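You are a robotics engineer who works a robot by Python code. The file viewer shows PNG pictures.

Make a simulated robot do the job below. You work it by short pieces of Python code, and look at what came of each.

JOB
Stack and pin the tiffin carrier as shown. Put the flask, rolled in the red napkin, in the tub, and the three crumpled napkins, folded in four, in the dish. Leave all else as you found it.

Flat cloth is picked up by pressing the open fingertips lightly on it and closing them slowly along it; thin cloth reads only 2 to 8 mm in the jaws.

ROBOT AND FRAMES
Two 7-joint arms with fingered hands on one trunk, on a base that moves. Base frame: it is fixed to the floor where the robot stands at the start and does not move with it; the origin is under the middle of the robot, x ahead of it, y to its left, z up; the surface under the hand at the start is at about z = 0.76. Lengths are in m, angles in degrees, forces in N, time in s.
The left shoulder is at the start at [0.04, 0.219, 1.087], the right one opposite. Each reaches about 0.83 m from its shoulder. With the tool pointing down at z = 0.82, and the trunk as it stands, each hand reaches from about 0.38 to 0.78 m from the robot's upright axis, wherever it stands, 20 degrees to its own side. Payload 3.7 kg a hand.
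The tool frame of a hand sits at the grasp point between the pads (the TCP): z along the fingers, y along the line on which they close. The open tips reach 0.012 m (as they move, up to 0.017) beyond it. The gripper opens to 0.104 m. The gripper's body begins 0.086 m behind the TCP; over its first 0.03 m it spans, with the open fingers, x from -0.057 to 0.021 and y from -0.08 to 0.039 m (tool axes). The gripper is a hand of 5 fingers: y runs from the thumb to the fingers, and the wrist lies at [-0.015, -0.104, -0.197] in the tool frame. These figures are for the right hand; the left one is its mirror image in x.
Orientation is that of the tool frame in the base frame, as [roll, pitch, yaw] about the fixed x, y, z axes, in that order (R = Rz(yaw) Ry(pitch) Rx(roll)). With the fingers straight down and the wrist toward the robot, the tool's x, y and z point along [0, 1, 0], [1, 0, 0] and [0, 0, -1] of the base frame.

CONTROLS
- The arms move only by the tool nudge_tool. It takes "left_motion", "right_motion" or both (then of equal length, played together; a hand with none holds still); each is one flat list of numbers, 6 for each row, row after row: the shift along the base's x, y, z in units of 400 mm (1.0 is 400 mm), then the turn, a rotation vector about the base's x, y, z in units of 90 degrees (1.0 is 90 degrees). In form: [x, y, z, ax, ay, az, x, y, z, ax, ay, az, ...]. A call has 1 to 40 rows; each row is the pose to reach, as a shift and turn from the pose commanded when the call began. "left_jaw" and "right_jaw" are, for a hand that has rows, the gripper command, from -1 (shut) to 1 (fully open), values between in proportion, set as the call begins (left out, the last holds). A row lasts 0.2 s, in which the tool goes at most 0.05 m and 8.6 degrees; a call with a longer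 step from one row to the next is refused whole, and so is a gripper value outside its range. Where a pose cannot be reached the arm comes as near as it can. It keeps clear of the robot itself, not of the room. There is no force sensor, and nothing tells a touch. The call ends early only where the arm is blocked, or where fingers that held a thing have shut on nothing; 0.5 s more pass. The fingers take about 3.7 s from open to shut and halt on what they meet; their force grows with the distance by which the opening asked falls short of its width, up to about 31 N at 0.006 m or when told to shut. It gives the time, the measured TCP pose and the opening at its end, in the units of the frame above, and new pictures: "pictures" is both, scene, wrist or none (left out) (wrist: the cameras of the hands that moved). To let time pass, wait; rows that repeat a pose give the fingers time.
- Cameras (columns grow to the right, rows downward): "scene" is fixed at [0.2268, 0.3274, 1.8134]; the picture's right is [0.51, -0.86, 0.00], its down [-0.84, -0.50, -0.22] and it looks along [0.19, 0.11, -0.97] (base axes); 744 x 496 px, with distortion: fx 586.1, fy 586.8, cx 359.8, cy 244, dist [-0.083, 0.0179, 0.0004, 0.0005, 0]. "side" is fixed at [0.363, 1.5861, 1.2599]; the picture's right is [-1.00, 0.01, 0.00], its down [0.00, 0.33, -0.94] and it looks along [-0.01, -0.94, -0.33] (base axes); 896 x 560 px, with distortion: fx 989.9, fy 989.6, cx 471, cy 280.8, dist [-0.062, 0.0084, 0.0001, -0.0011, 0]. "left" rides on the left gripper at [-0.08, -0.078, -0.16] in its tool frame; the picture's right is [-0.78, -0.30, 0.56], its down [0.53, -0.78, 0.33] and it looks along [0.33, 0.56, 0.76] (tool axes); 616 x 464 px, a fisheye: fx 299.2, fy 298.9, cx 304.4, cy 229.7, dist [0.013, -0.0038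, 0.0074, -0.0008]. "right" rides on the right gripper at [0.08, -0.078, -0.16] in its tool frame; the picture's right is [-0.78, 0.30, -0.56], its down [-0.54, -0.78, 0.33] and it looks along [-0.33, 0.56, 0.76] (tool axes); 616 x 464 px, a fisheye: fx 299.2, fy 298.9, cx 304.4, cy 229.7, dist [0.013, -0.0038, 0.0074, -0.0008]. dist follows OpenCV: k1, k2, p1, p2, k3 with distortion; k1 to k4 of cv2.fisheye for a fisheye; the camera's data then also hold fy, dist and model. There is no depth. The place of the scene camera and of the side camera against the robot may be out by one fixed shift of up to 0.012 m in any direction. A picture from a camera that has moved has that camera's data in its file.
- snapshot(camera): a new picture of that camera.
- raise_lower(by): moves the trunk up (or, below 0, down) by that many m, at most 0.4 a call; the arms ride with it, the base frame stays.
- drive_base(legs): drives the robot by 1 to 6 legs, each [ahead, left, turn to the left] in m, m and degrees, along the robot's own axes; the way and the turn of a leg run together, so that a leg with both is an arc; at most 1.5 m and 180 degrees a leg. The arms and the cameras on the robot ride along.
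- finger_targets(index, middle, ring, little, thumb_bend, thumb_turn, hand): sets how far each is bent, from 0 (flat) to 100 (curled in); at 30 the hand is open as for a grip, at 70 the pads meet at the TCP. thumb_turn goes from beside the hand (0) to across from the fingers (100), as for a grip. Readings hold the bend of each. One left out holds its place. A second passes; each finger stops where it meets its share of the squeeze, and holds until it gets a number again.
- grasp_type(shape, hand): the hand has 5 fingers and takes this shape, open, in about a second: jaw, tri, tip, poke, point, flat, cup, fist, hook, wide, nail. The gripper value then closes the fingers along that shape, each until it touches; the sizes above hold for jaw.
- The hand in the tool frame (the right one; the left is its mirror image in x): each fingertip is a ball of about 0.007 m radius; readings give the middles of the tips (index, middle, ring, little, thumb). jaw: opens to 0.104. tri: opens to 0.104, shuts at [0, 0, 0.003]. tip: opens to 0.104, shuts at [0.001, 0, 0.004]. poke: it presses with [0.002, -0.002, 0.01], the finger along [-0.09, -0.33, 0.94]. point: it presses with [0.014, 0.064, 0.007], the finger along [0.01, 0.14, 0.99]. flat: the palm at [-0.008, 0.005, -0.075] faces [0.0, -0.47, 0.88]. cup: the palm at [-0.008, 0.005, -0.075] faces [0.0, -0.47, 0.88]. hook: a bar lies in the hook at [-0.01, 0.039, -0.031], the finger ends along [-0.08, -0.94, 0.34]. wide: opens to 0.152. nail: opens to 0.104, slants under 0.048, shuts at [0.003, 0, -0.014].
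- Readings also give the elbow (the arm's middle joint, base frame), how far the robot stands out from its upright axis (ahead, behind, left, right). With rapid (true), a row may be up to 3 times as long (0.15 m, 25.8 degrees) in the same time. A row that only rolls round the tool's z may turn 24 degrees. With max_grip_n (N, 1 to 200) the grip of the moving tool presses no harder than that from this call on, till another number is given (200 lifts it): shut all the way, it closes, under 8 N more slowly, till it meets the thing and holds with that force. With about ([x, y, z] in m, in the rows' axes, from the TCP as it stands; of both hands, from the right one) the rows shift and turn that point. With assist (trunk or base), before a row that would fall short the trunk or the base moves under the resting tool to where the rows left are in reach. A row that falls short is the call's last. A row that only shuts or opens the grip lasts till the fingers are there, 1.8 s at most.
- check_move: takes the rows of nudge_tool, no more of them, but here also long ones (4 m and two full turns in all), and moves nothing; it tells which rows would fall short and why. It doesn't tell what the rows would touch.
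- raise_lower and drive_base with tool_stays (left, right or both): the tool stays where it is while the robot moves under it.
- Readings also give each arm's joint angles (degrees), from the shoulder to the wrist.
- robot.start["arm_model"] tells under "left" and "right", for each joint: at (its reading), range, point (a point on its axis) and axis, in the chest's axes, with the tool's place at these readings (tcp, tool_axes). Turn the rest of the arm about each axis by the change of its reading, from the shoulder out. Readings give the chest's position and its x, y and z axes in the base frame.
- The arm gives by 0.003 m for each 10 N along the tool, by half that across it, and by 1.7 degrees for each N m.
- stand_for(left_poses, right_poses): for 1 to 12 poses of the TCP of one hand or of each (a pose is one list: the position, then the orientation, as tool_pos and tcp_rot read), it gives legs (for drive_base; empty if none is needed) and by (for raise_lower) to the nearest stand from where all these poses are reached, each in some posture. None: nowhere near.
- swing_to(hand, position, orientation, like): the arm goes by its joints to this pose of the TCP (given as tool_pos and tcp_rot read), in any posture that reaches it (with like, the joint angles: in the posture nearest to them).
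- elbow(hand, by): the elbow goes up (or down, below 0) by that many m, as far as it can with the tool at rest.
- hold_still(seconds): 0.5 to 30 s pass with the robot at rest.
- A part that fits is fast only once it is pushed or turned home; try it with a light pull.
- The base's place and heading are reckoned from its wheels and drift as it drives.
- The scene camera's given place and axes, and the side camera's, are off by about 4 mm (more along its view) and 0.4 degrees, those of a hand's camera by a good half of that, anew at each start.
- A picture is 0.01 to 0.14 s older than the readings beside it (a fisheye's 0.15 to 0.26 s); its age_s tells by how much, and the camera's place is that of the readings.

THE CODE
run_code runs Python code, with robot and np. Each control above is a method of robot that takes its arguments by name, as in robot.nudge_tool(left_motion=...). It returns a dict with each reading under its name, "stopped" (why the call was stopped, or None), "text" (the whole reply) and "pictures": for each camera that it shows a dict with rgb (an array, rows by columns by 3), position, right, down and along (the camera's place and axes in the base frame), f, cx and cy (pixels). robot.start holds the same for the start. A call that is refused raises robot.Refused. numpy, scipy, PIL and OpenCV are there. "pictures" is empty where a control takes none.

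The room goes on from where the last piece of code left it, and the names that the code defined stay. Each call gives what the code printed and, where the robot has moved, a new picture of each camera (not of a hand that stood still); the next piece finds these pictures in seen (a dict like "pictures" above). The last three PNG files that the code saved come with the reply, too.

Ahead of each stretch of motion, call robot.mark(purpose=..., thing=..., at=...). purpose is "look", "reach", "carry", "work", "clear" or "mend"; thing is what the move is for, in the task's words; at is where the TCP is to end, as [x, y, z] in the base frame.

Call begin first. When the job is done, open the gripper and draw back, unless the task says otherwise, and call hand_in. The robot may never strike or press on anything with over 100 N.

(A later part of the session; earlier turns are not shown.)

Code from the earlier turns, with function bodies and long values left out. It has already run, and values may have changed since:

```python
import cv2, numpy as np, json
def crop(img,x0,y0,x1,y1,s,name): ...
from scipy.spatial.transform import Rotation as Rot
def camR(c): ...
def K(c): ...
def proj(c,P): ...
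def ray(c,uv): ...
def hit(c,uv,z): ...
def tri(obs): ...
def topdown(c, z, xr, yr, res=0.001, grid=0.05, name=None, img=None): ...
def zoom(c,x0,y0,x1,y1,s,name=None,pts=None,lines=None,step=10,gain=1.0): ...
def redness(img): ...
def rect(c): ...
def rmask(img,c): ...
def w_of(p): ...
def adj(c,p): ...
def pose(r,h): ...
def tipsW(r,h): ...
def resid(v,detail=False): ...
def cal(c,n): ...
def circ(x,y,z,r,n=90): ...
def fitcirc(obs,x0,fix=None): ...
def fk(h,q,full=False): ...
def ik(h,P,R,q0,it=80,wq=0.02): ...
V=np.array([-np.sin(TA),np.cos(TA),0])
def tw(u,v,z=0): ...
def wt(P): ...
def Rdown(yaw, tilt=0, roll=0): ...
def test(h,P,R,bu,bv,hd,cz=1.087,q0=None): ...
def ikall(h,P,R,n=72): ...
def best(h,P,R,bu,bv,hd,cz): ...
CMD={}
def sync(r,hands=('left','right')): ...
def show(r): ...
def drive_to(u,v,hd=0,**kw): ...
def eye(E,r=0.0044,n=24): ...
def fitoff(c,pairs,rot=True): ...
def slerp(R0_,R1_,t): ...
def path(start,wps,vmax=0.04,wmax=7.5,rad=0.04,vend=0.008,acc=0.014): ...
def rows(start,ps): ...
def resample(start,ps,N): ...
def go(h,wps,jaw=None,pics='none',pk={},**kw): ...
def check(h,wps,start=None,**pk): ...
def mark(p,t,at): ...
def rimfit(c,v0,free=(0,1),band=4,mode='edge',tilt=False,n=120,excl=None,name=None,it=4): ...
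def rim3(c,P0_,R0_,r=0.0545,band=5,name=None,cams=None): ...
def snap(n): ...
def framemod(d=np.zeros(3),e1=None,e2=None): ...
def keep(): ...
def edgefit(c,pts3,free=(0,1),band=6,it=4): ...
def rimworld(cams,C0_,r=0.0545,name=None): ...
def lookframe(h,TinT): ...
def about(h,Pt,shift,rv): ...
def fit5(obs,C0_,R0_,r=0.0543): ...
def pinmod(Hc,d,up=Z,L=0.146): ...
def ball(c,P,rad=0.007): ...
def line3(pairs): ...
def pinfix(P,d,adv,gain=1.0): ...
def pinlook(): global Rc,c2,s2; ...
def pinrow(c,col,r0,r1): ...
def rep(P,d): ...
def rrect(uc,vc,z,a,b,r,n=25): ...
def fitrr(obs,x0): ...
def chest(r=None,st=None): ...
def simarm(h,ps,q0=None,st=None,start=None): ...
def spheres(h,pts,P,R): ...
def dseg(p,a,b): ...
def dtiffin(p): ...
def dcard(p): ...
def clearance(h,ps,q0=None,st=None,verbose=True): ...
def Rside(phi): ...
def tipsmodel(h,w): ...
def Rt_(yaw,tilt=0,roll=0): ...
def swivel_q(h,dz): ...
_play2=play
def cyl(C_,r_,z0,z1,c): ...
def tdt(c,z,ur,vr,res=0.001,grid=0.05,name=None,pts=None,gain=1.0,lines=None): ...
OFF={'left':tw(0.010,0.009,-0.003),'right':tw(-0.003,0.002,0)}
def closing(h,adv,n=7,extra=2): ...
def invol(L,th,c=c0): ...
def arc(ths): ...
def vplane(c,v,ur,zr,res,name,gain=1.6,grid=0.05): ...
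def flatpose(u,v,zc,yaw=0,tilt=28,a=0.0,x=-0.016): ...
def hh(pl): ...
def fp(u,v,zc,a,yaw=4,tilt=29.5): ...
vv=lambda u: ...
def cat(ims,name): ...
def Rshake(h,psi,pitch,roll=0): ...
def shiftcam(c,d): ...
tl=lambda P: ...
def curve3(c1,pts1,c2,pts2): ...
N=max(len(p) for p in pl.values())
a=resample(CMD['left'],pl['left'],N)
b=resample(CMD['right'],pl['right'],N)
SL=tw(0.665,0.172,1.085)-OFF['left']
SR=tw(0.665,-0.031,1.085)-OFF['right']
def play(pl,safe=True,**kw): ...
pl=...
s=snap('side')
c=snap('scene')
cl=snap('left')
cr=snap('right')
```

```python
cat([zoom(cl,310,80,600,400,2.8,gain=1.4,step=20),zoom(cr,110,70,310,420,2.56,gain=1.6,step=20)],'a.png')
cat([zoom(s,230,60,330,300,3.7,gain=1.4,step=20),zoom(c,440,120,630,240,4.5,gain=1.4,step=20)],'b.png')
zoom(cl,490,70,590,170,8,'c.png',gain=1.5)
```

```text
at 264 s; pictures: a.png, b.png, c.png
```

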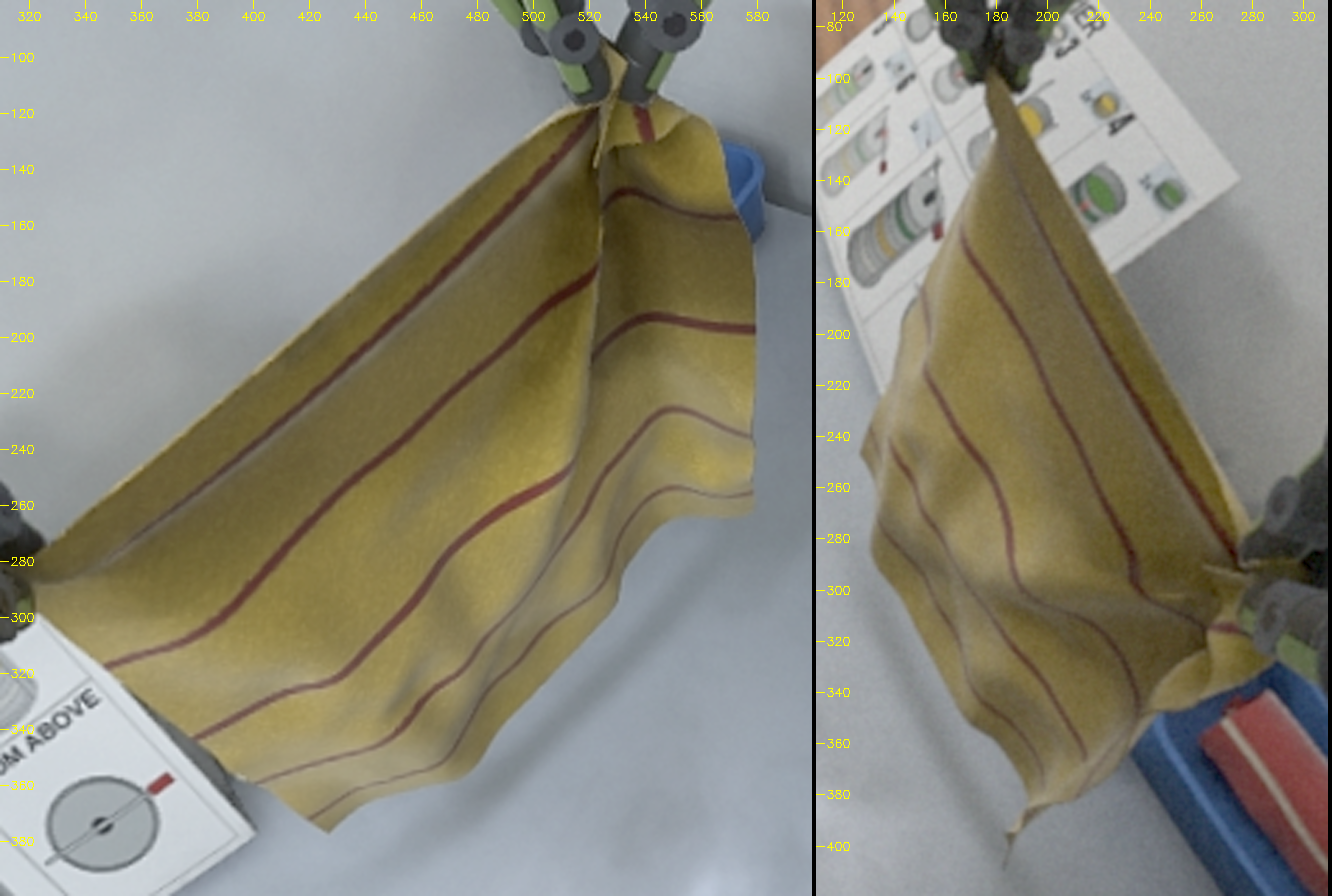

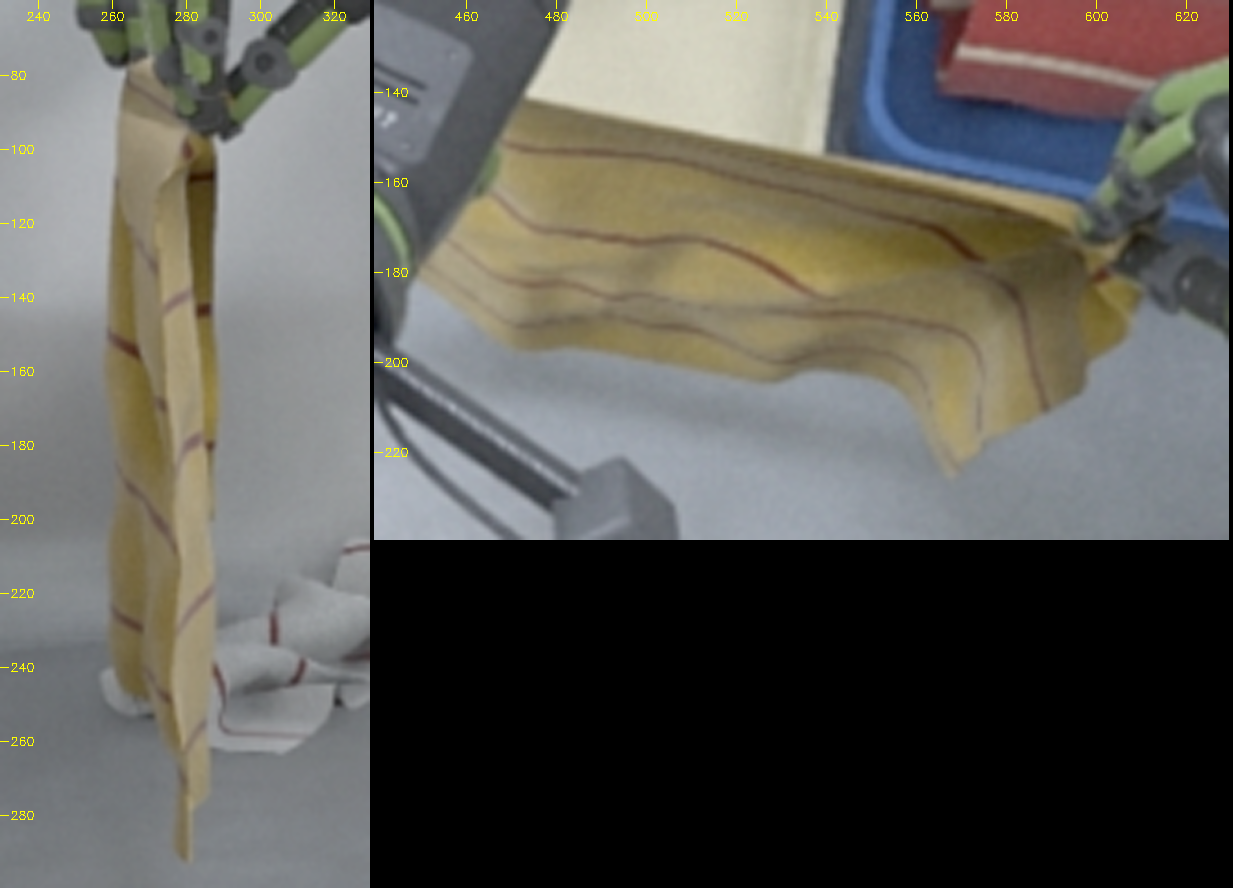

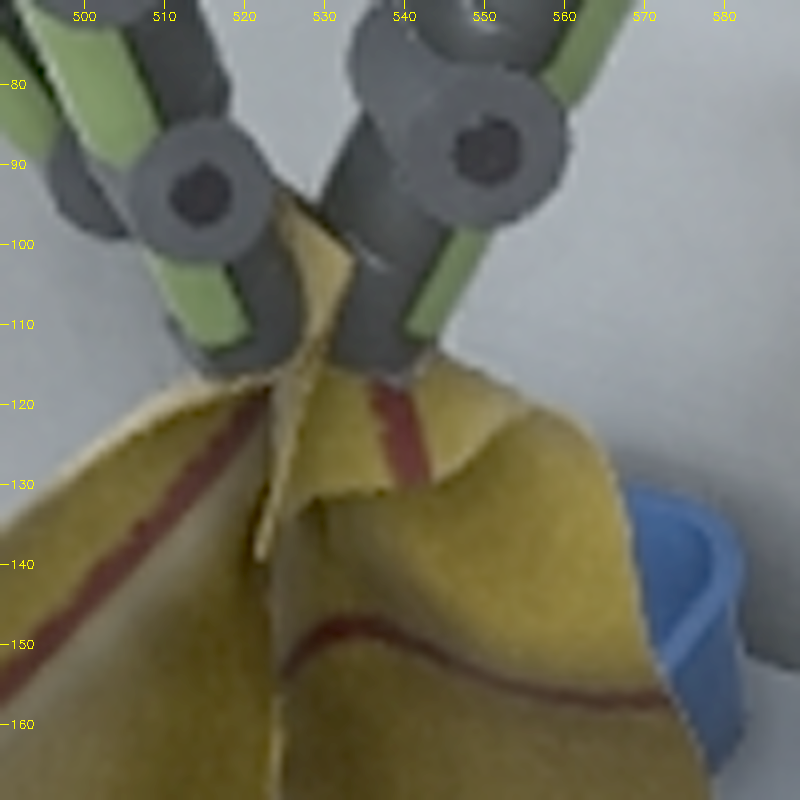

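```python
clw=shiftcam(cl,OFF['left']); crw=shiftcam(cr,OFF['right'])
Cc,e=tri([(s,(280,293)),(clw,(427,376.5)),(crw,(127,246.5))]); print('C',wt(Cc),e)
Dc,e=tri([(c,(567.8,225.7)),(clw,(578.5,262.5)),(crw,(183,408))]); print('D',wt(Dc),e, np.linalg.norm(Cc-Dc))
HL=tw(0.665,0.16,1.19)-OFF['left']
pl={'left':path(CMD['left'],[(HL,Rt_(-18,40))],vmax=0.02),'right':path(CMD['right'],[(tw(0.66,0.035,1.035)-OFF['right'],Rt_(45,30))],vmax=0.02)}
for h in pl: _=clearance(h,pl[h])
print(hh(pl))
mark('work','yellow napkin',pl['right'][-1][0])
r=play(pl,quiet=True)
P,R=CMD['right']; RRs=Rshake('right',62,20,-8)
pre=tw(0.615,-0.02,0.975)-OFF['right']
p=[(P,R)]*3+path(CMD['right'],[(P-R[:,2]*0.03-V*0.02,None,0.012,0.02),(pre,RRs,0.02)])
_=clearance('right',p); print(hh({'right':p}))
mark('reach','yellow napkin',pre)
r=play({'right':p},jaw={'right':0.036/0.052-1})
s=snap('side'); c=snap('scene'); cl=snap('left'); cr=snap('right')
```

```text
C [0.69   0.1752 0.8267] [array([ 0.2, -0.6]), array([-1.5,  0.7]), array([0.2, 1.5])]
D [ 0.6493 -0.0641  0.8435] [array([-0.1,  1.1]), array([-2.6, -2.2]), array([-1.8,  1. ])] 0.2433443847380086
left clear {'tiffin': (0.244, 'upper', 0), 'wall': (0.463, 'cam', 0), 'card': (0.268, 'knuckle', 0), 'table': (0.393, 'palm', 0)} ikerr 0.000 end q [103, 3, -90, 104, 25, -72, 89] elbow [0.45 0.53 1.29]
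right clear {'tiffin': (0.376, 'cam', 4), 'wall': (0.018, 'elbow', 0), 'card': (0.299, 'knuckle', 4), 'table': (0.319, 'palm', 4)} ikerr 0.000 end q [85, 89, -97, 115, 117, -15, -35] elbow [ 0.3  -0.26  1.21]
(0.108, 'tips', 'knuckle', 4)
right clear {'tiffin': (0.376, 'cam', 0), 'wall': (0.013, 'elbow', 9), 'card': (0.299, 'knuckle', 0), 'table': (0.185, 'knuckle', 17)} ikerr 0.021 end q [105, 100, -146, 117, 93, 26, 48] elbow [ 0.24 -0.27  1.19]
(0.11, 'tips', 'knuckle', 0)
t=274.5 stopped=None base=[0.0525, 0.2905, 28.4] chest z=1.211
  left [0.5767, 0.3607, 1.1921] [140.2, -0.2, 90.4] w=0.0000 jaw q [104, 3, -90, 103, 27, -72, 89] elbow(uvz) [0.45 0.53 1.29]
  right [0.5924, 0.1756, 0.9728] [159.2, -69.0, 102.3] w=0.0365 tri q [109, 103, -148, 118, 90, 23, 50] elbow(uvz) [ 0.22 -0.26  1.17]
at 275 s; pictures: scene, right, left, side
```

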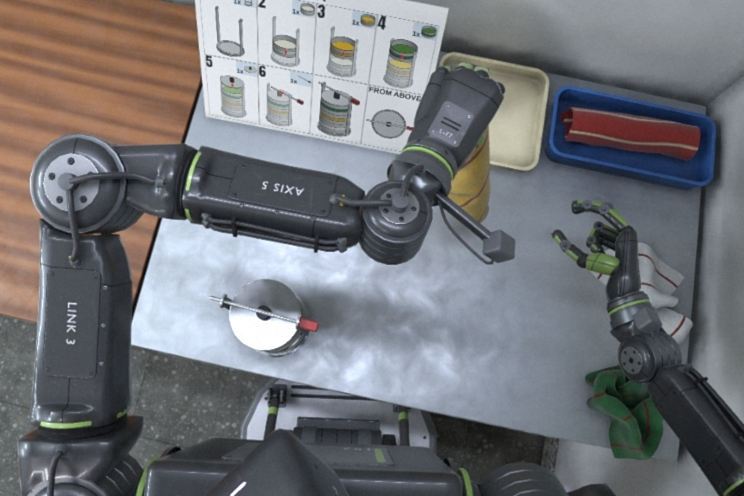

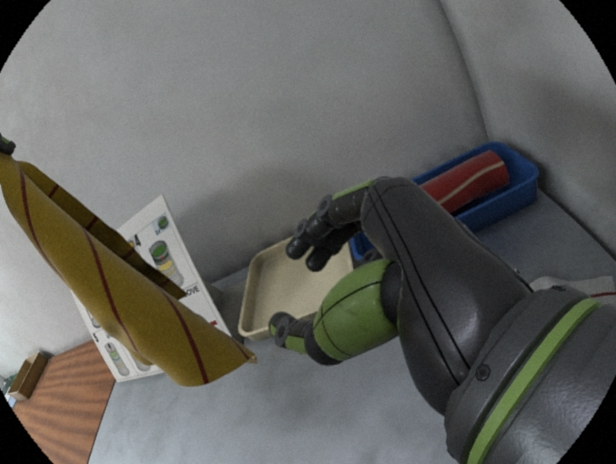

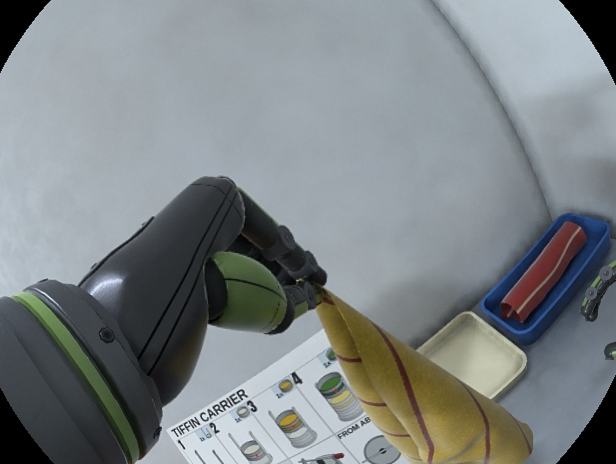

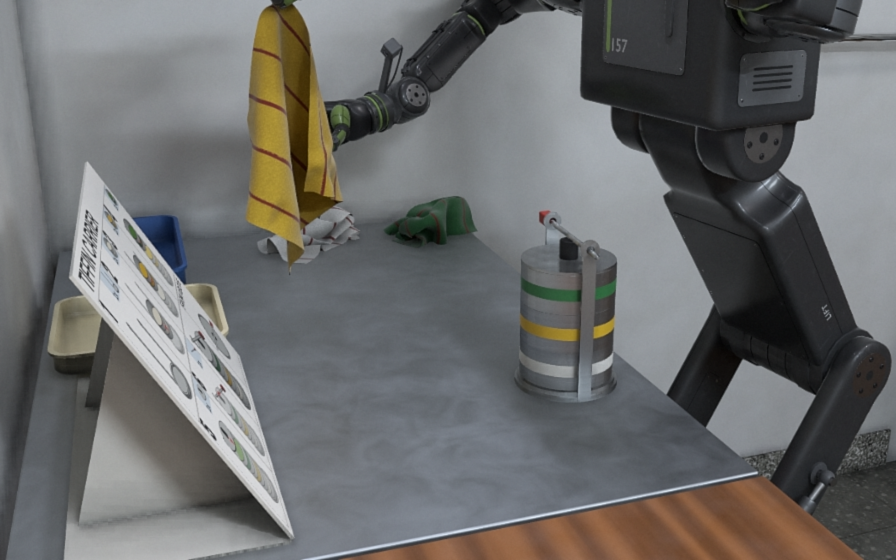

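```python
cat([zoom(s,230,0,360,290,3.2,gain=1.5,step=20),zoom(cr,0,130,280,400,3.3,gain=1.7,step=20)],'a.png')
cat([zoom(cl,300,270,550,464,3.6,gain=1.4,step=20),zoom(c,430,110,510,240,5.5,gain=1.4,step=20)],'b.png')
```

```text
at 275 s; pictures: a.png, b.png
```

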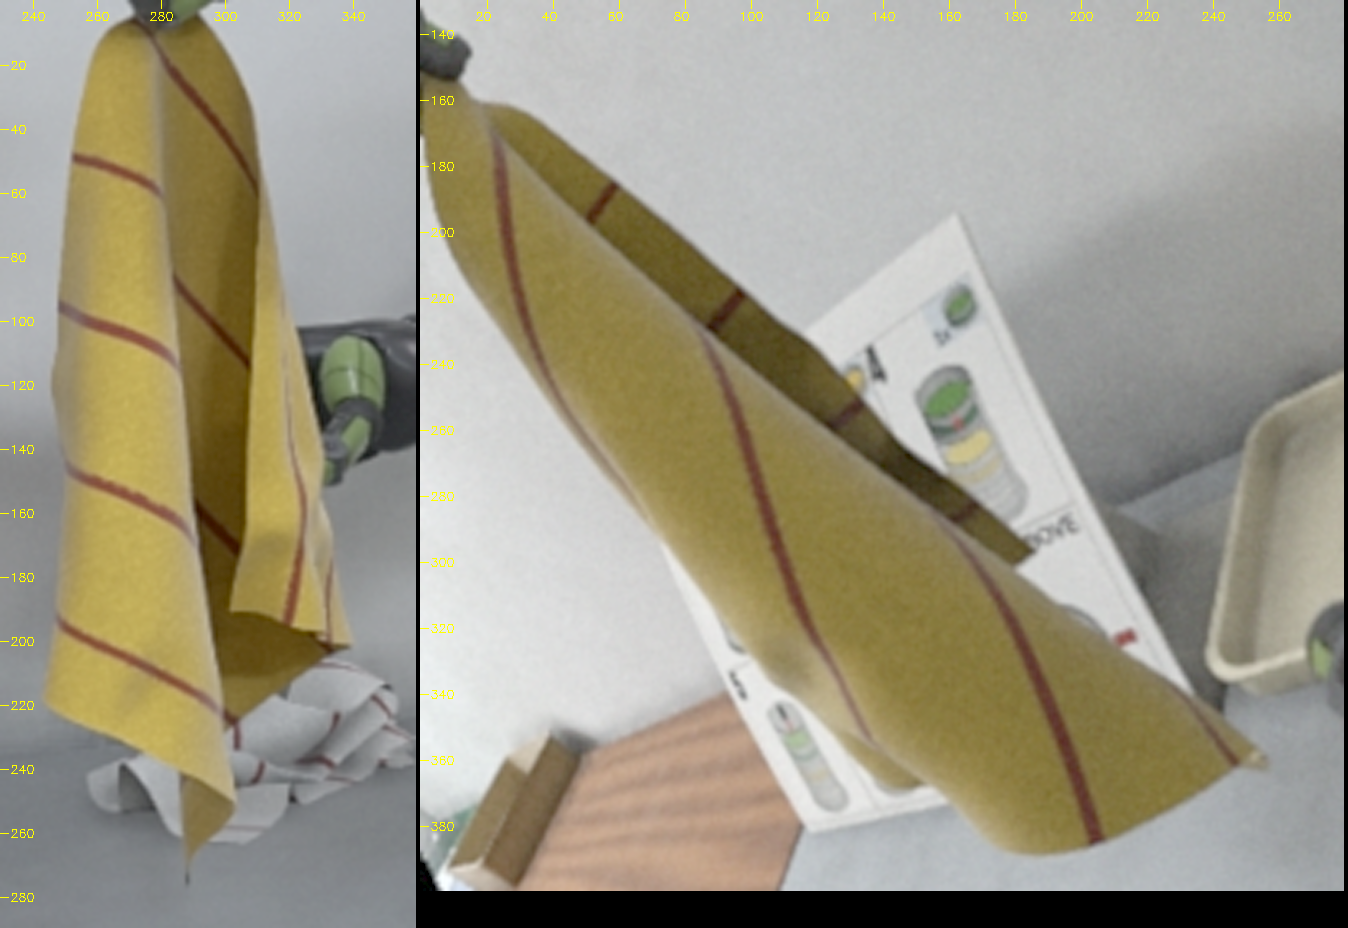

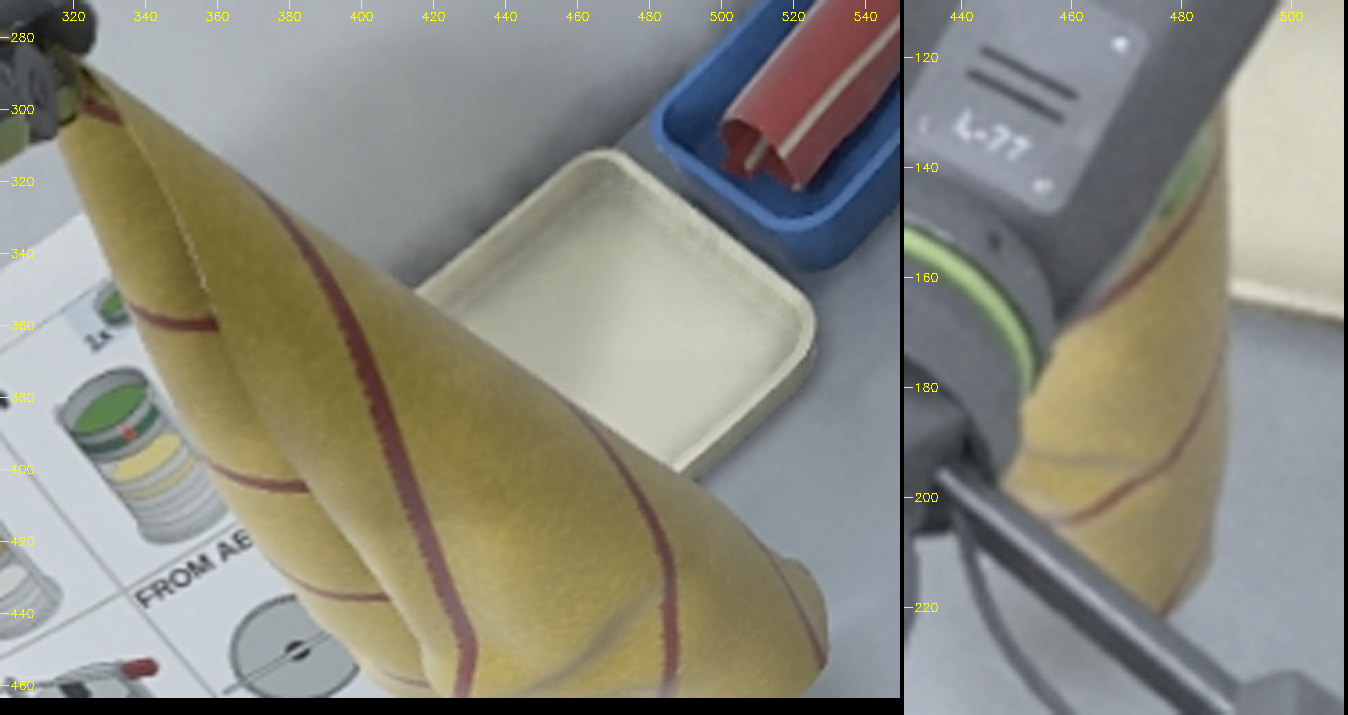

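```python
crw=shiftcam(cr,OFF['right']); clw=shiftcam(cl,OFF['left'])
Cc,e=tri([(s,(243.8,220.5)),(crw,(185.5,297))]); print('C',wt(Cc),e)
for a,b in (((247,193.5),(168,283.5)),((249.5,146),(133.5,252)),((248,95),(97,218.5))):
    P,e=tri([(s,a),(crw,b)]); print('edge',np.round(wt(P),3),e)
for P,e in curve3(clw,[(405,458)],s,[(247,193.5),(270,205),(290,216),(303,225)]): print('stripe5',np.round(wt(P),3),e)
for P,e in curve3(crw,[(160,287)],s,[(247,193.5),(270,205),(290,216),(303,225)]): print('stripe5',np.round(wt(P),3),e)
for P,e in curve3(crw,[(126,258)],s,[(249.5,146),(270,154),(289,166)]): print('stripe4',np.round(wt(P),3),e)
for P,e in curve3(clw,[(378,428),(400,436)],s,[(249.5,146),(270,154),(289,166)]): print('stripe4 L',np.round(wt(P),3),e)
Dd,e=tri([(s,(288,276)),(crw,(256,361))]); print('D',wt(Dd),e)
print(wt(pose(r,'left')[0]+OFF['left']))
```

```text
C [0.7291 0.1778 0.9273] [array([-0.2, -0.2]), array([0. , 0.2])]
edge [0.722 0.175 0.96 ] [array([-0.2, -0.2]), array([0. , 0.3])]
edge [0.715 0.171 1.02 ] [array([-0.8, -1.2]), array([0.4, 1.5])]
edge [0.712 0.172 1.08 ] [array([0.2, 0.6]), array([-0.3, -0.6])]
stripe5 [0.674 0.218 0.935] 0.21149685119510422
stripe5 [0.722 0.189 0.962] 0.1639069837646842
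stripe4 [0.715 0.187 1.021] 0.13926176091682435
stripe4 L [0.682 0.212 1.005] 0.17212886549488632
stripe4 L [0.667 0.198 0.992] 4.9158353785207085
D [0.6723 0.1252 0.831 ] [array([-0.5, -0.2]), array([-0. ,  0.6])]
[0.6671 0.1612 1.1881]
at 275 s; pictures: none, as the robot has not moved
```

```python
PLt=pose(r,'left')[0]+OFF['left']; Hn=tw(0.655,0.15,1.19); Rr=Rot.from_euler('z',-45,degrees=True).as_matrix()
Cp=Hn+Rr@(Cc-PLt)
pL=path(CMD['left'],[(Hn-OFF['left'],Rt_(-63,40))],wmax=5); _=clearance('left',pL)
for q0 in (None,swivel_q('right',-0.1),swivel_q('right',-0.2)):
  for pitch in (15,25):
    RRs=Rshake('right',72,pitch,0); Gp=Cp+RRs@np.array([0.013,0,0.017])-OFF['right']
    pR=path(CMD['right'],[(Gp-RRs[:,2]*0.07,RRs),(Gp,None)]); print(None if q0 is None else np.round(q0)); _=clearance('right',pR,q0=q0)
print(hh({'left':pL,'right':pR}))
a=robot.check_move(right_motion=rows(CMD['right'],pR)); print(a['text'][:300])
```

```text
left clear {'tiffin': (0.26, 'upper', 1), 'wall': (0.48, 'cam', 0), 'card': (0.31, 'knuckle', 9), 'table': (0.423, 'upper', 2)} ikerr 0.000 end q [115, 14, -110, 93, 52, 2, 63] elbow [0.42 0.58 1.34]
None
right clear {'tiffin': (0.319, 'wrist', 6), 'wall': (0.015, 'elbow', 0), 'card': (0.169, 'knuckle', 6), 'table': (0.137, 'knuckle', 6)} ikerr 0.000 end q [91, 56, -141, 101, 118, 43, 55] elbow [ 0.45 -0.17  1.2 ]
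None
right clear {'tiffin': (0.316, 'wrist', 6), 'wall': (0.015, 'elbow', 0), 'card': (0.169, 'knuckle', 6), 'table': (0.147, 'knuckle', 6)} ikerr 0.000 end q [97, 56, -143, 105, 132, 36, 39] elbow [ 0.45 -0.17  1.22]
[-43.  56.  23. 118. 109.  -4.  18.]
right clear {'tiffin': (0.319, 'wrist', 6), 'wall': (0.04, 'elbow', 1), 'card': (0.169, 'knuckle', 6), 'table': (0.137, 'knuckle', 6)} ikerr 0.000 end q [29, 61, -57, 101, 129, 13, 14] elbow [ 0.36 -0.2   1.07]
[-43.  56.  23. 118. 109.  -4.  18.]
right clear {'tiffin': (0.316, 'wrist', 6), 'wall': (0.021, 'elbow', 1), 'card': (0.169, 'knuckle', 6), 'table': (0.147, 'knuckle', 6)} ikerr 0.000 end q [44, 65, -72, 105, 163, 18, -18] elbow [ 0.38 -0.21  1.1 ]
[-28.  34.  29. 118.  85. -30.  29.]
right clear {'tiffin': (0.311, 'fore', 6), 'wall': (0.131, 'elbow', 0), 'card': (0.169, 'knuckle', 6), 'table': (0.102, 'elbow', 6)} ikerr 0.000 end q [3, 27, -1, 101, 64, -30, 44] elbow [ 0.28 -0.09  0.93]
[-28.  34.  29. 118.  85. -30.  29.]
right clear {'tiffin': (0.309, 'fore', 6), 'wall': (0.126, 'elbow', 1), 'card': (0.169, 'knuckle', 6), 'table': (0.106, 'elbow', 6)} ikerr 0.000 end q [6, 28, -3, 105, 49, -39, 55] elbow [ 0.29 -0.09  0.93]
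(0.107, 'tips', 'cam', 9)
every row is in reach
right fingertips at the last pose, as now bent (base frame): [[0.664, 0.364, 0.94], [0.663, 0.357, 0.924], [0.631, 0.295, 0.934], [0.63, 0.285, 0.926], [0.612, 0.36, 0.933]]
at 277 s; pictures: scene, side
```

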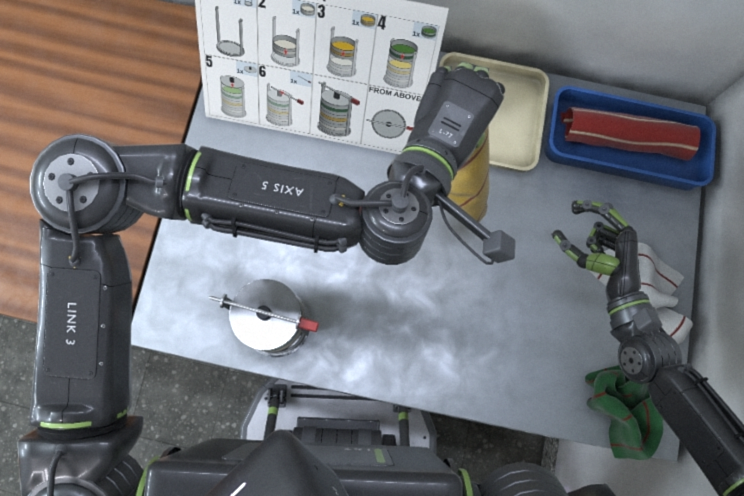

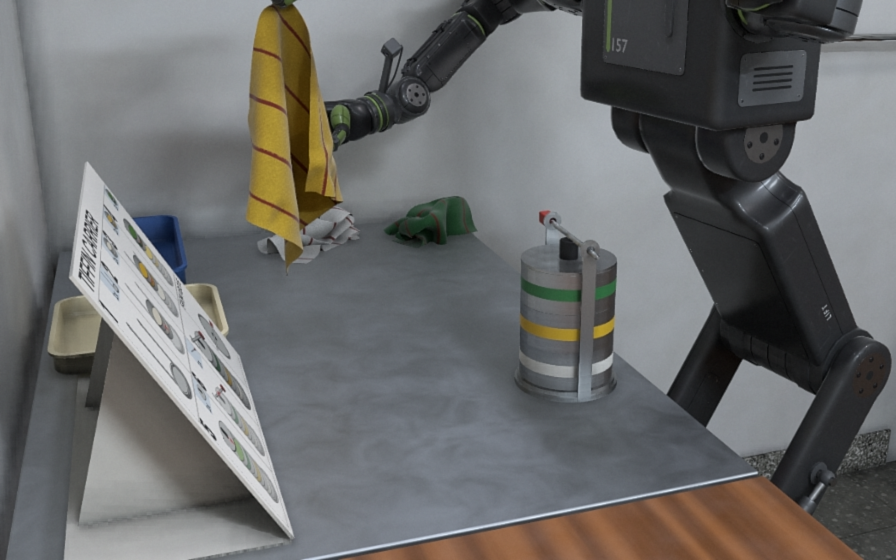

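```python
RRs=Rshake('right',72,18,0); Gp=Cp+RRs@np.array([0.013,0,0.017])-OFF['right']
pl={'left':pL,'right':path(CMD['right'],[(Gp-RRs[:,2]*0.075,RRs)],vmax=0.02)}
mark('reach','yellow napkin',Gp)
r=play(pl)
s=snap('side'); c=snap('scene'); cl=snap('left'); cr=snap('right')
cat([zoom(s,200,0,360,290,3.2,gain=1.5,step=20),zoom(cr,60,100,360,400,3.1,gain=1.7,step=20)],'a.png')
zoom(c,450,100,590,240,6,'b.png',gain=1.3)
```

```text
t=279.3 stopped=None base=[0.0525, 0.2905, 28.4] chest z=1.210
  left [0.5683, 0.3462, 1.1949] [140.0, 0.2, 45.1] w=0.0000 jaw q [116, 13, -111, 92, 54, 2, 62] elbow(uvz) [0.41 0.58 1.34]
  right [0.6393, 0.2841, 0.9592] [-178.6, -72.6, 88.5] w=0.0365 tri q [85, 76, -126, 106, 105, 27, 56] elbow(uvz) [ 0.36 -0.23  1.19]
at 280 s; pictures: scene, right, left, side, a.png, b.png
```

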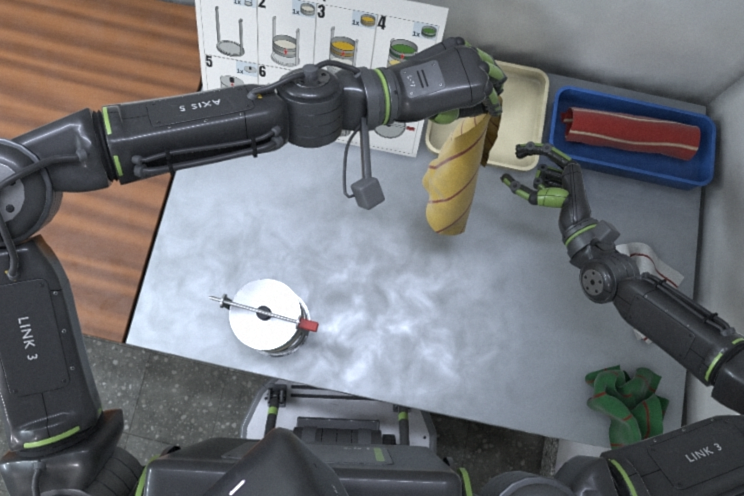

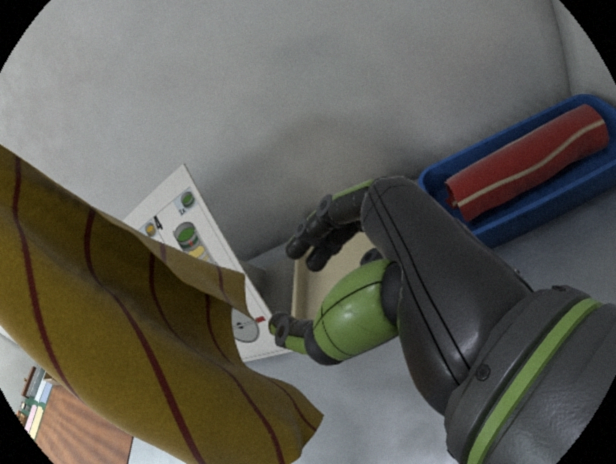

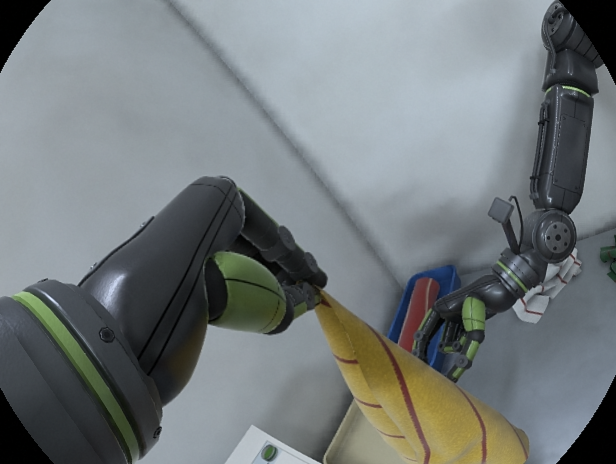

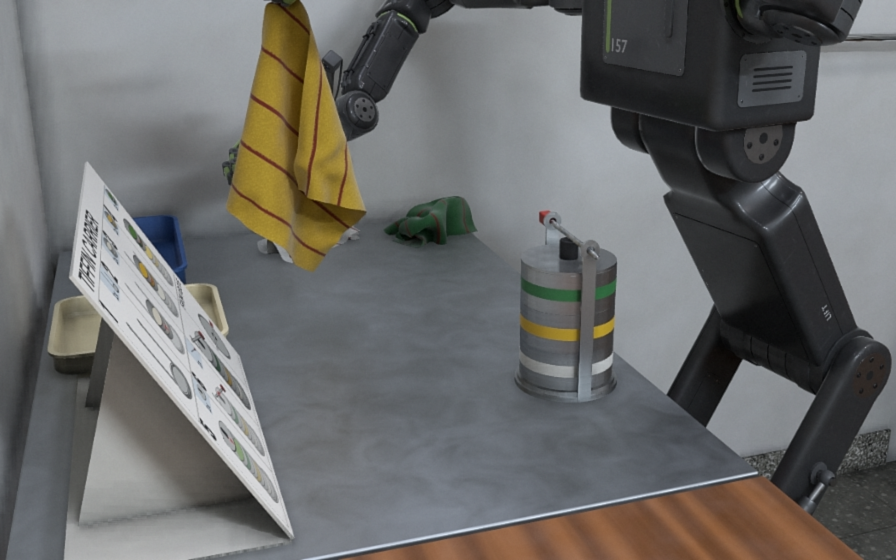

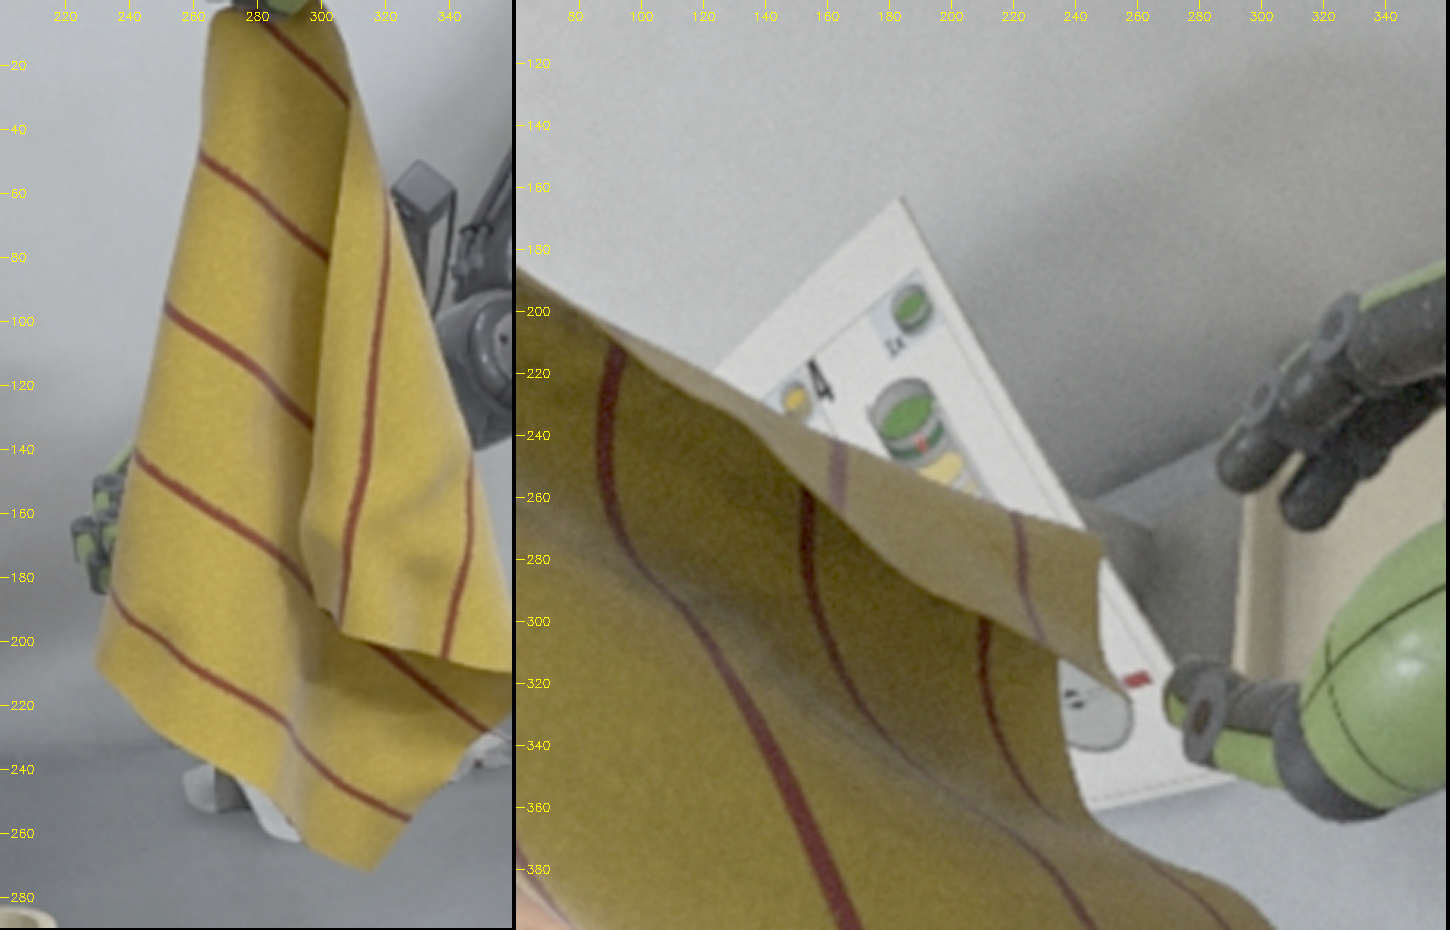

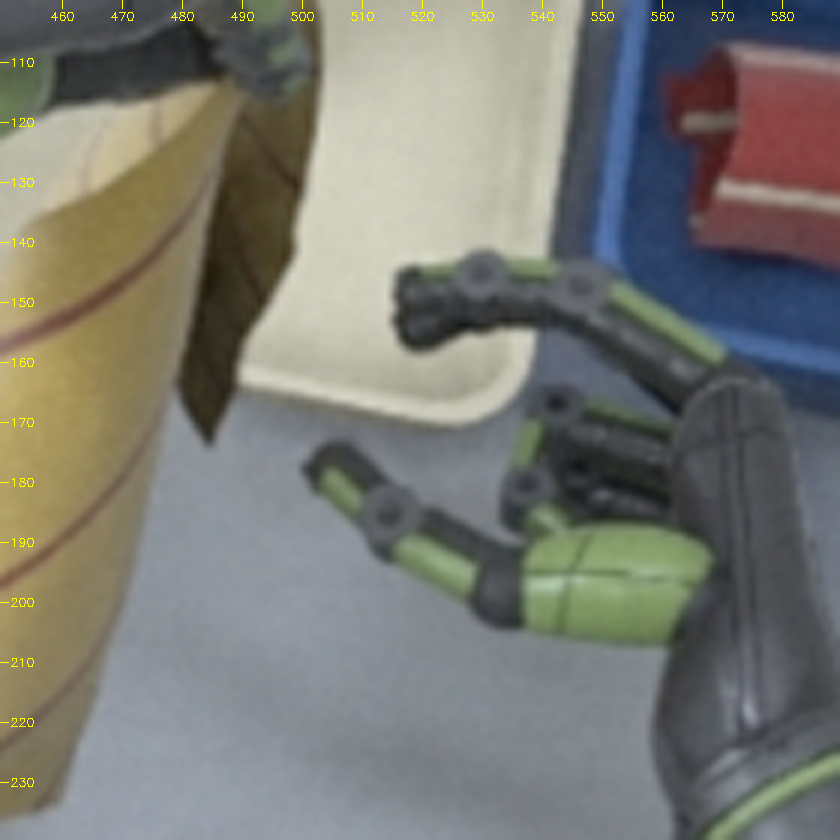

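```python
crw=shiftcam(cr,OFF['right']); PRr,RRm=pose(r,'right'); tr=lambda P:np.round(RRm.T@(P-PRr-OFF['right']),4)
Cc,e=tri([(c,(484.5,174)),(crw,(258,326))]); print('C',np.round(wt(Cc),3),tr(Cc),e)
K,e=tri([(s,(229.5,208)),(crw,(249,274))]); print('bend bottom',np.round(wt(K),3),tr(K),e, proj(c,K))
K2,e=tri([(s,(234,185)),(crw,(221,265))]); print('bend stripe5',np.round(wt(K2),3),tr(K2),e, proj(c,K2))
for P,e in curve3(crw,[(229,305),(190,290),(163,268)],c,[(484.5,174),(487,165),(490,156),(495,148),(499,141),(499,131),(502,120)]): print('edge',np.round(wt(P),3),tr(P),round(e,1),np.round(proj(c,P)))
for P,e in curve3(crw,[(247.5,290),(248,305),(252,316)],c,[(484.5,174),(487,165),(490,156),(495,148),(499,141)]): print('bottom edge',np.round(wt(P),3),tr(P),round(e,1),np.round(proj(c,P)))
T=np.array(tipsW(r,'right'))+OFF['right']
cat([zoom(c,470,120,540,195,10,gain=2.0,pts=proj(c,T)),zoom(cr,170,230,300,350,6,gain=1.9)],'a.png')
```

```text
C [0.675 0.109 0.949] [ 0.0003 -0.0297  0.0358] [array([ 0.7, -1.4]), array([-0.1,  3.5])]
bend bottom [0.744 0.142 0.937] [0.0052 0.0252 0.0903] [array([-1.8, -1.2]), array([0.4, 2.8])] [470.0008 131.9935]
bend stripe5 [0.736 0.146 0.967] [0.0342 0.016  0.083 ] [array([-1.4, -1.1]), array([0.4, 2.4])] [469.9013 128.2111]
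edge [0.681 0.111 0.977] [ 0.0281 -0.025   0.0314] 0.2 [488. 162.]
edge [0.676 0.115 1.007] [ 0.057  -0.0311  0.0243] 0.1 [489. 158.]
edge [0.678 0.115 1.029] [ 0.0784 -0.0297  0.0183] 0.3 [493. 151.]
bottom edge [0.699 0.107 0.966] [ 0.0187 -0.0069  0.0367] 0.1 [491. 155.]
bottom edge [0.689 0.109 0.962] [ 0.014  -0.0168  0.0364] 0.1 [488. 162.]
bottom edge [0.682 0.109 0.956] [ 0.0081 -0.0227  0.0361] 0.2 [487. 166.]
at 280 s; pictures: a.png
```

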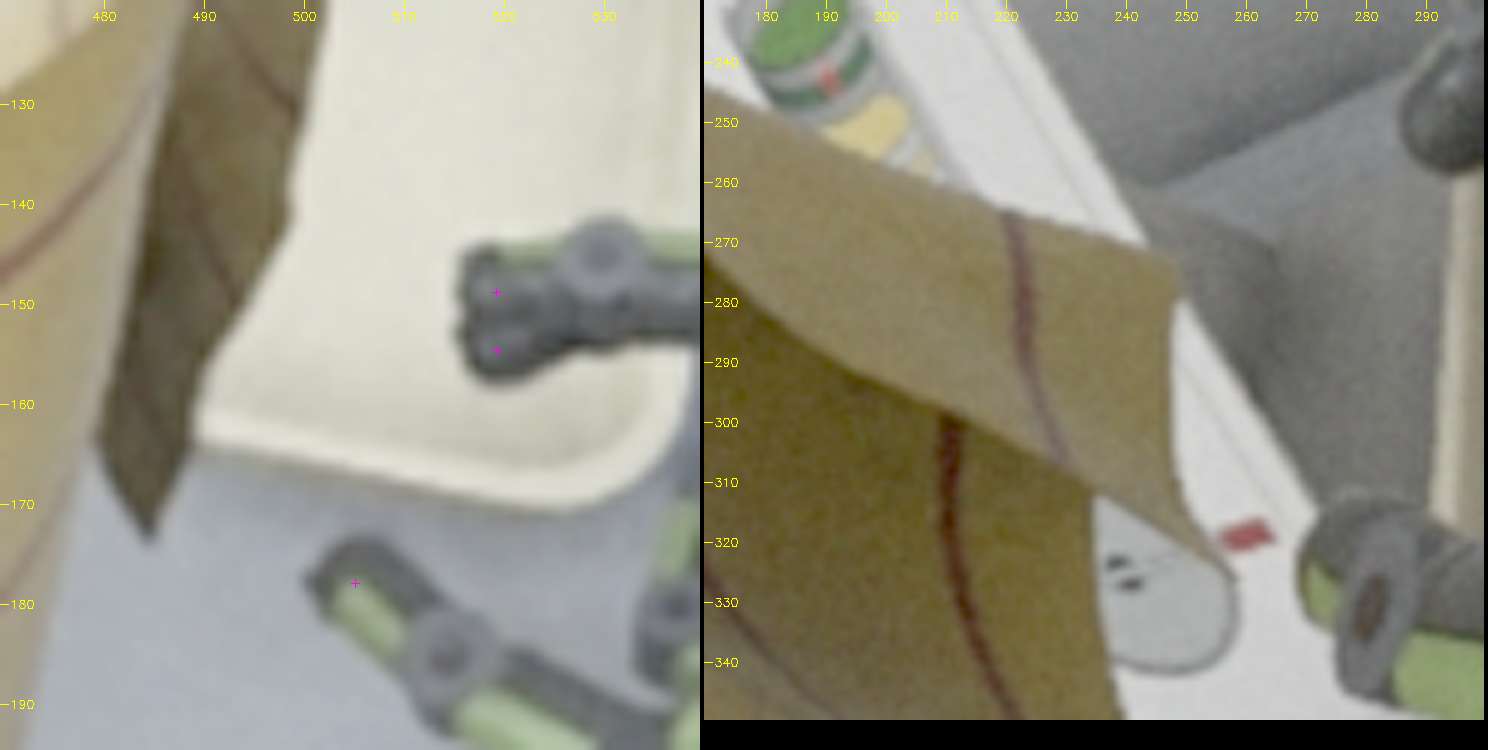

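```python
PLt=pose(r,'left')[0]+OFF['left']
def onray(c,uv,P0,L):
    rr=ray(c,uv); o=c['position']-P0; b=o@rr; D=b*b-(o@o-L*L); return [c['position']+t*rr for t in (-b-np.sqrt(D),-b+np.sqrt(D))] if D>0 else []
for uv,L in (((258,326),0.269),((230,307),0.235),((163,268),0.175)):
    for P in onray(crw,uv,PLt,L): print(uv,np.round(wt(P),3),tr(P),'scene',np.round(proj(c,P)),'side',np.round(proj(s,P)))
for a,b in (((493,151),(230,307)),((499,131),(163,268)),((484.5,174),(258,326)),((489,164),(258,326)),((484.5,174),(324,417))):
    P,e=tri([(c,a),(crw,b)]); print(a,b,np.round(wt(P),3),tr(P),e,round(np.linalg.norm(P-PLt),3),np.round(proj(s,P)))
zoom(cl,400,300,560,464,5.5,'a.png',gain=1.5)
```

```text
(258, 326) [ 0.537 -0.086  1.14 ] [ 0.1135 -0.1003 -0.2394] scene [658. 256.] side [344.  23.]
(258, 326) [0.695 0.133 0.926] [-0.0132 -0.018   0.071 ] scene [469. 163.] side [266. 210.]
(230, 307) [ 0.565 -0.046  1.097] [ 0.0871 -0.0853 -0.1818] scene [613. 235.] side [332.  56.]
(230, 307) [0.695 0.131 0.96 ] [ 0.0192 -0.0183  0.0586] scene [475. 156.] side [265. 184.]
(163, 268) [0.626 0.041 1.057] [ 0.0796 -0.0551 -0.073 ] scene [545. 188.] side [301.  95.]
(163, 268) [0.692 0.136 1.021] [ 0.0781 -0.0225  0.0443] scene [479. 141.] side [264. 138.]
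(493, 151) (230, 307) [0.69  0.11  0.978] [ 0.0302 -0.0161  0.0328] [array([-3.3,  5.7]), array([  0.7, -14.5])] 0.219 [265. 166.]
(499, 131) (163, 268) [0.694 0.117 1.032] [ 0.0841 -0.0146  0.0247] [array([-5.8,  8.2]), array([  2.7, -22.4])] 0.167 [259. 126.]
(484.5, 174) (258, 326) [0.675 0.109 0.949] [ 0.0003 -0.0297  0.0358] [array([ 0.7, -1.4]), array([-0.1,  3.5])] 0.246 [278. 187.]
(489, 164) (258, 326) [0.683 0.107 0.952] [ 0.0034 -0.0217  0.036 ] [array([-1.7,  3.5]), array([ 0.1, -8.3])] 0.245 [271. 185.]
(484.5, 174) (324, 417) [0.654 0.097 0.903] [-0.049  -0.0458  0.0326] [array([-0.1, 21.5]), array([-16.6, -42.7])] 0.293 [295. 217.]
at 280 s; pictures: a.png
```

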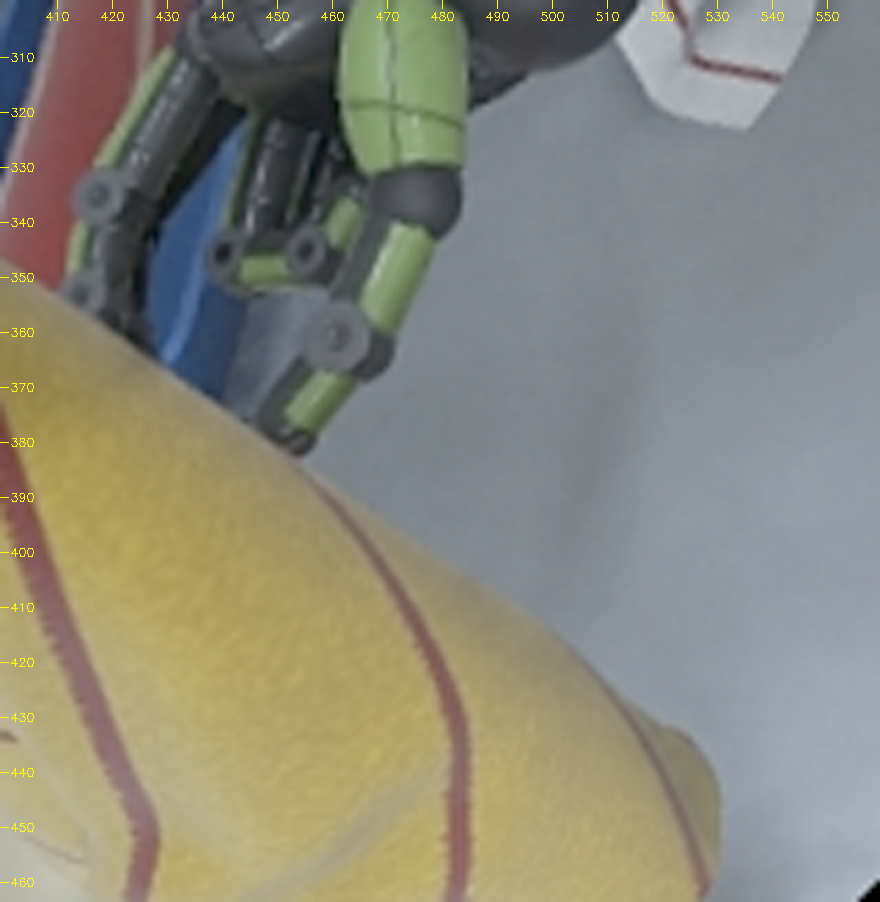

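```python
import time
time.sleep(2.5)
s=snap('side'); c=snap('scene'); cl=snap('left'); cr=snap('right')
cat([zoom(s,200,0,380,290,3.0,gain=1.5,step=20),zoom(cr,80,150,360,440,3.0,gain=1.8,step=20)],'a.png')
zoom(c,440,100,560,220,7,'b.png',gain=1.7)
```

```text
at 280 s; pictures: a.png, b.png
```

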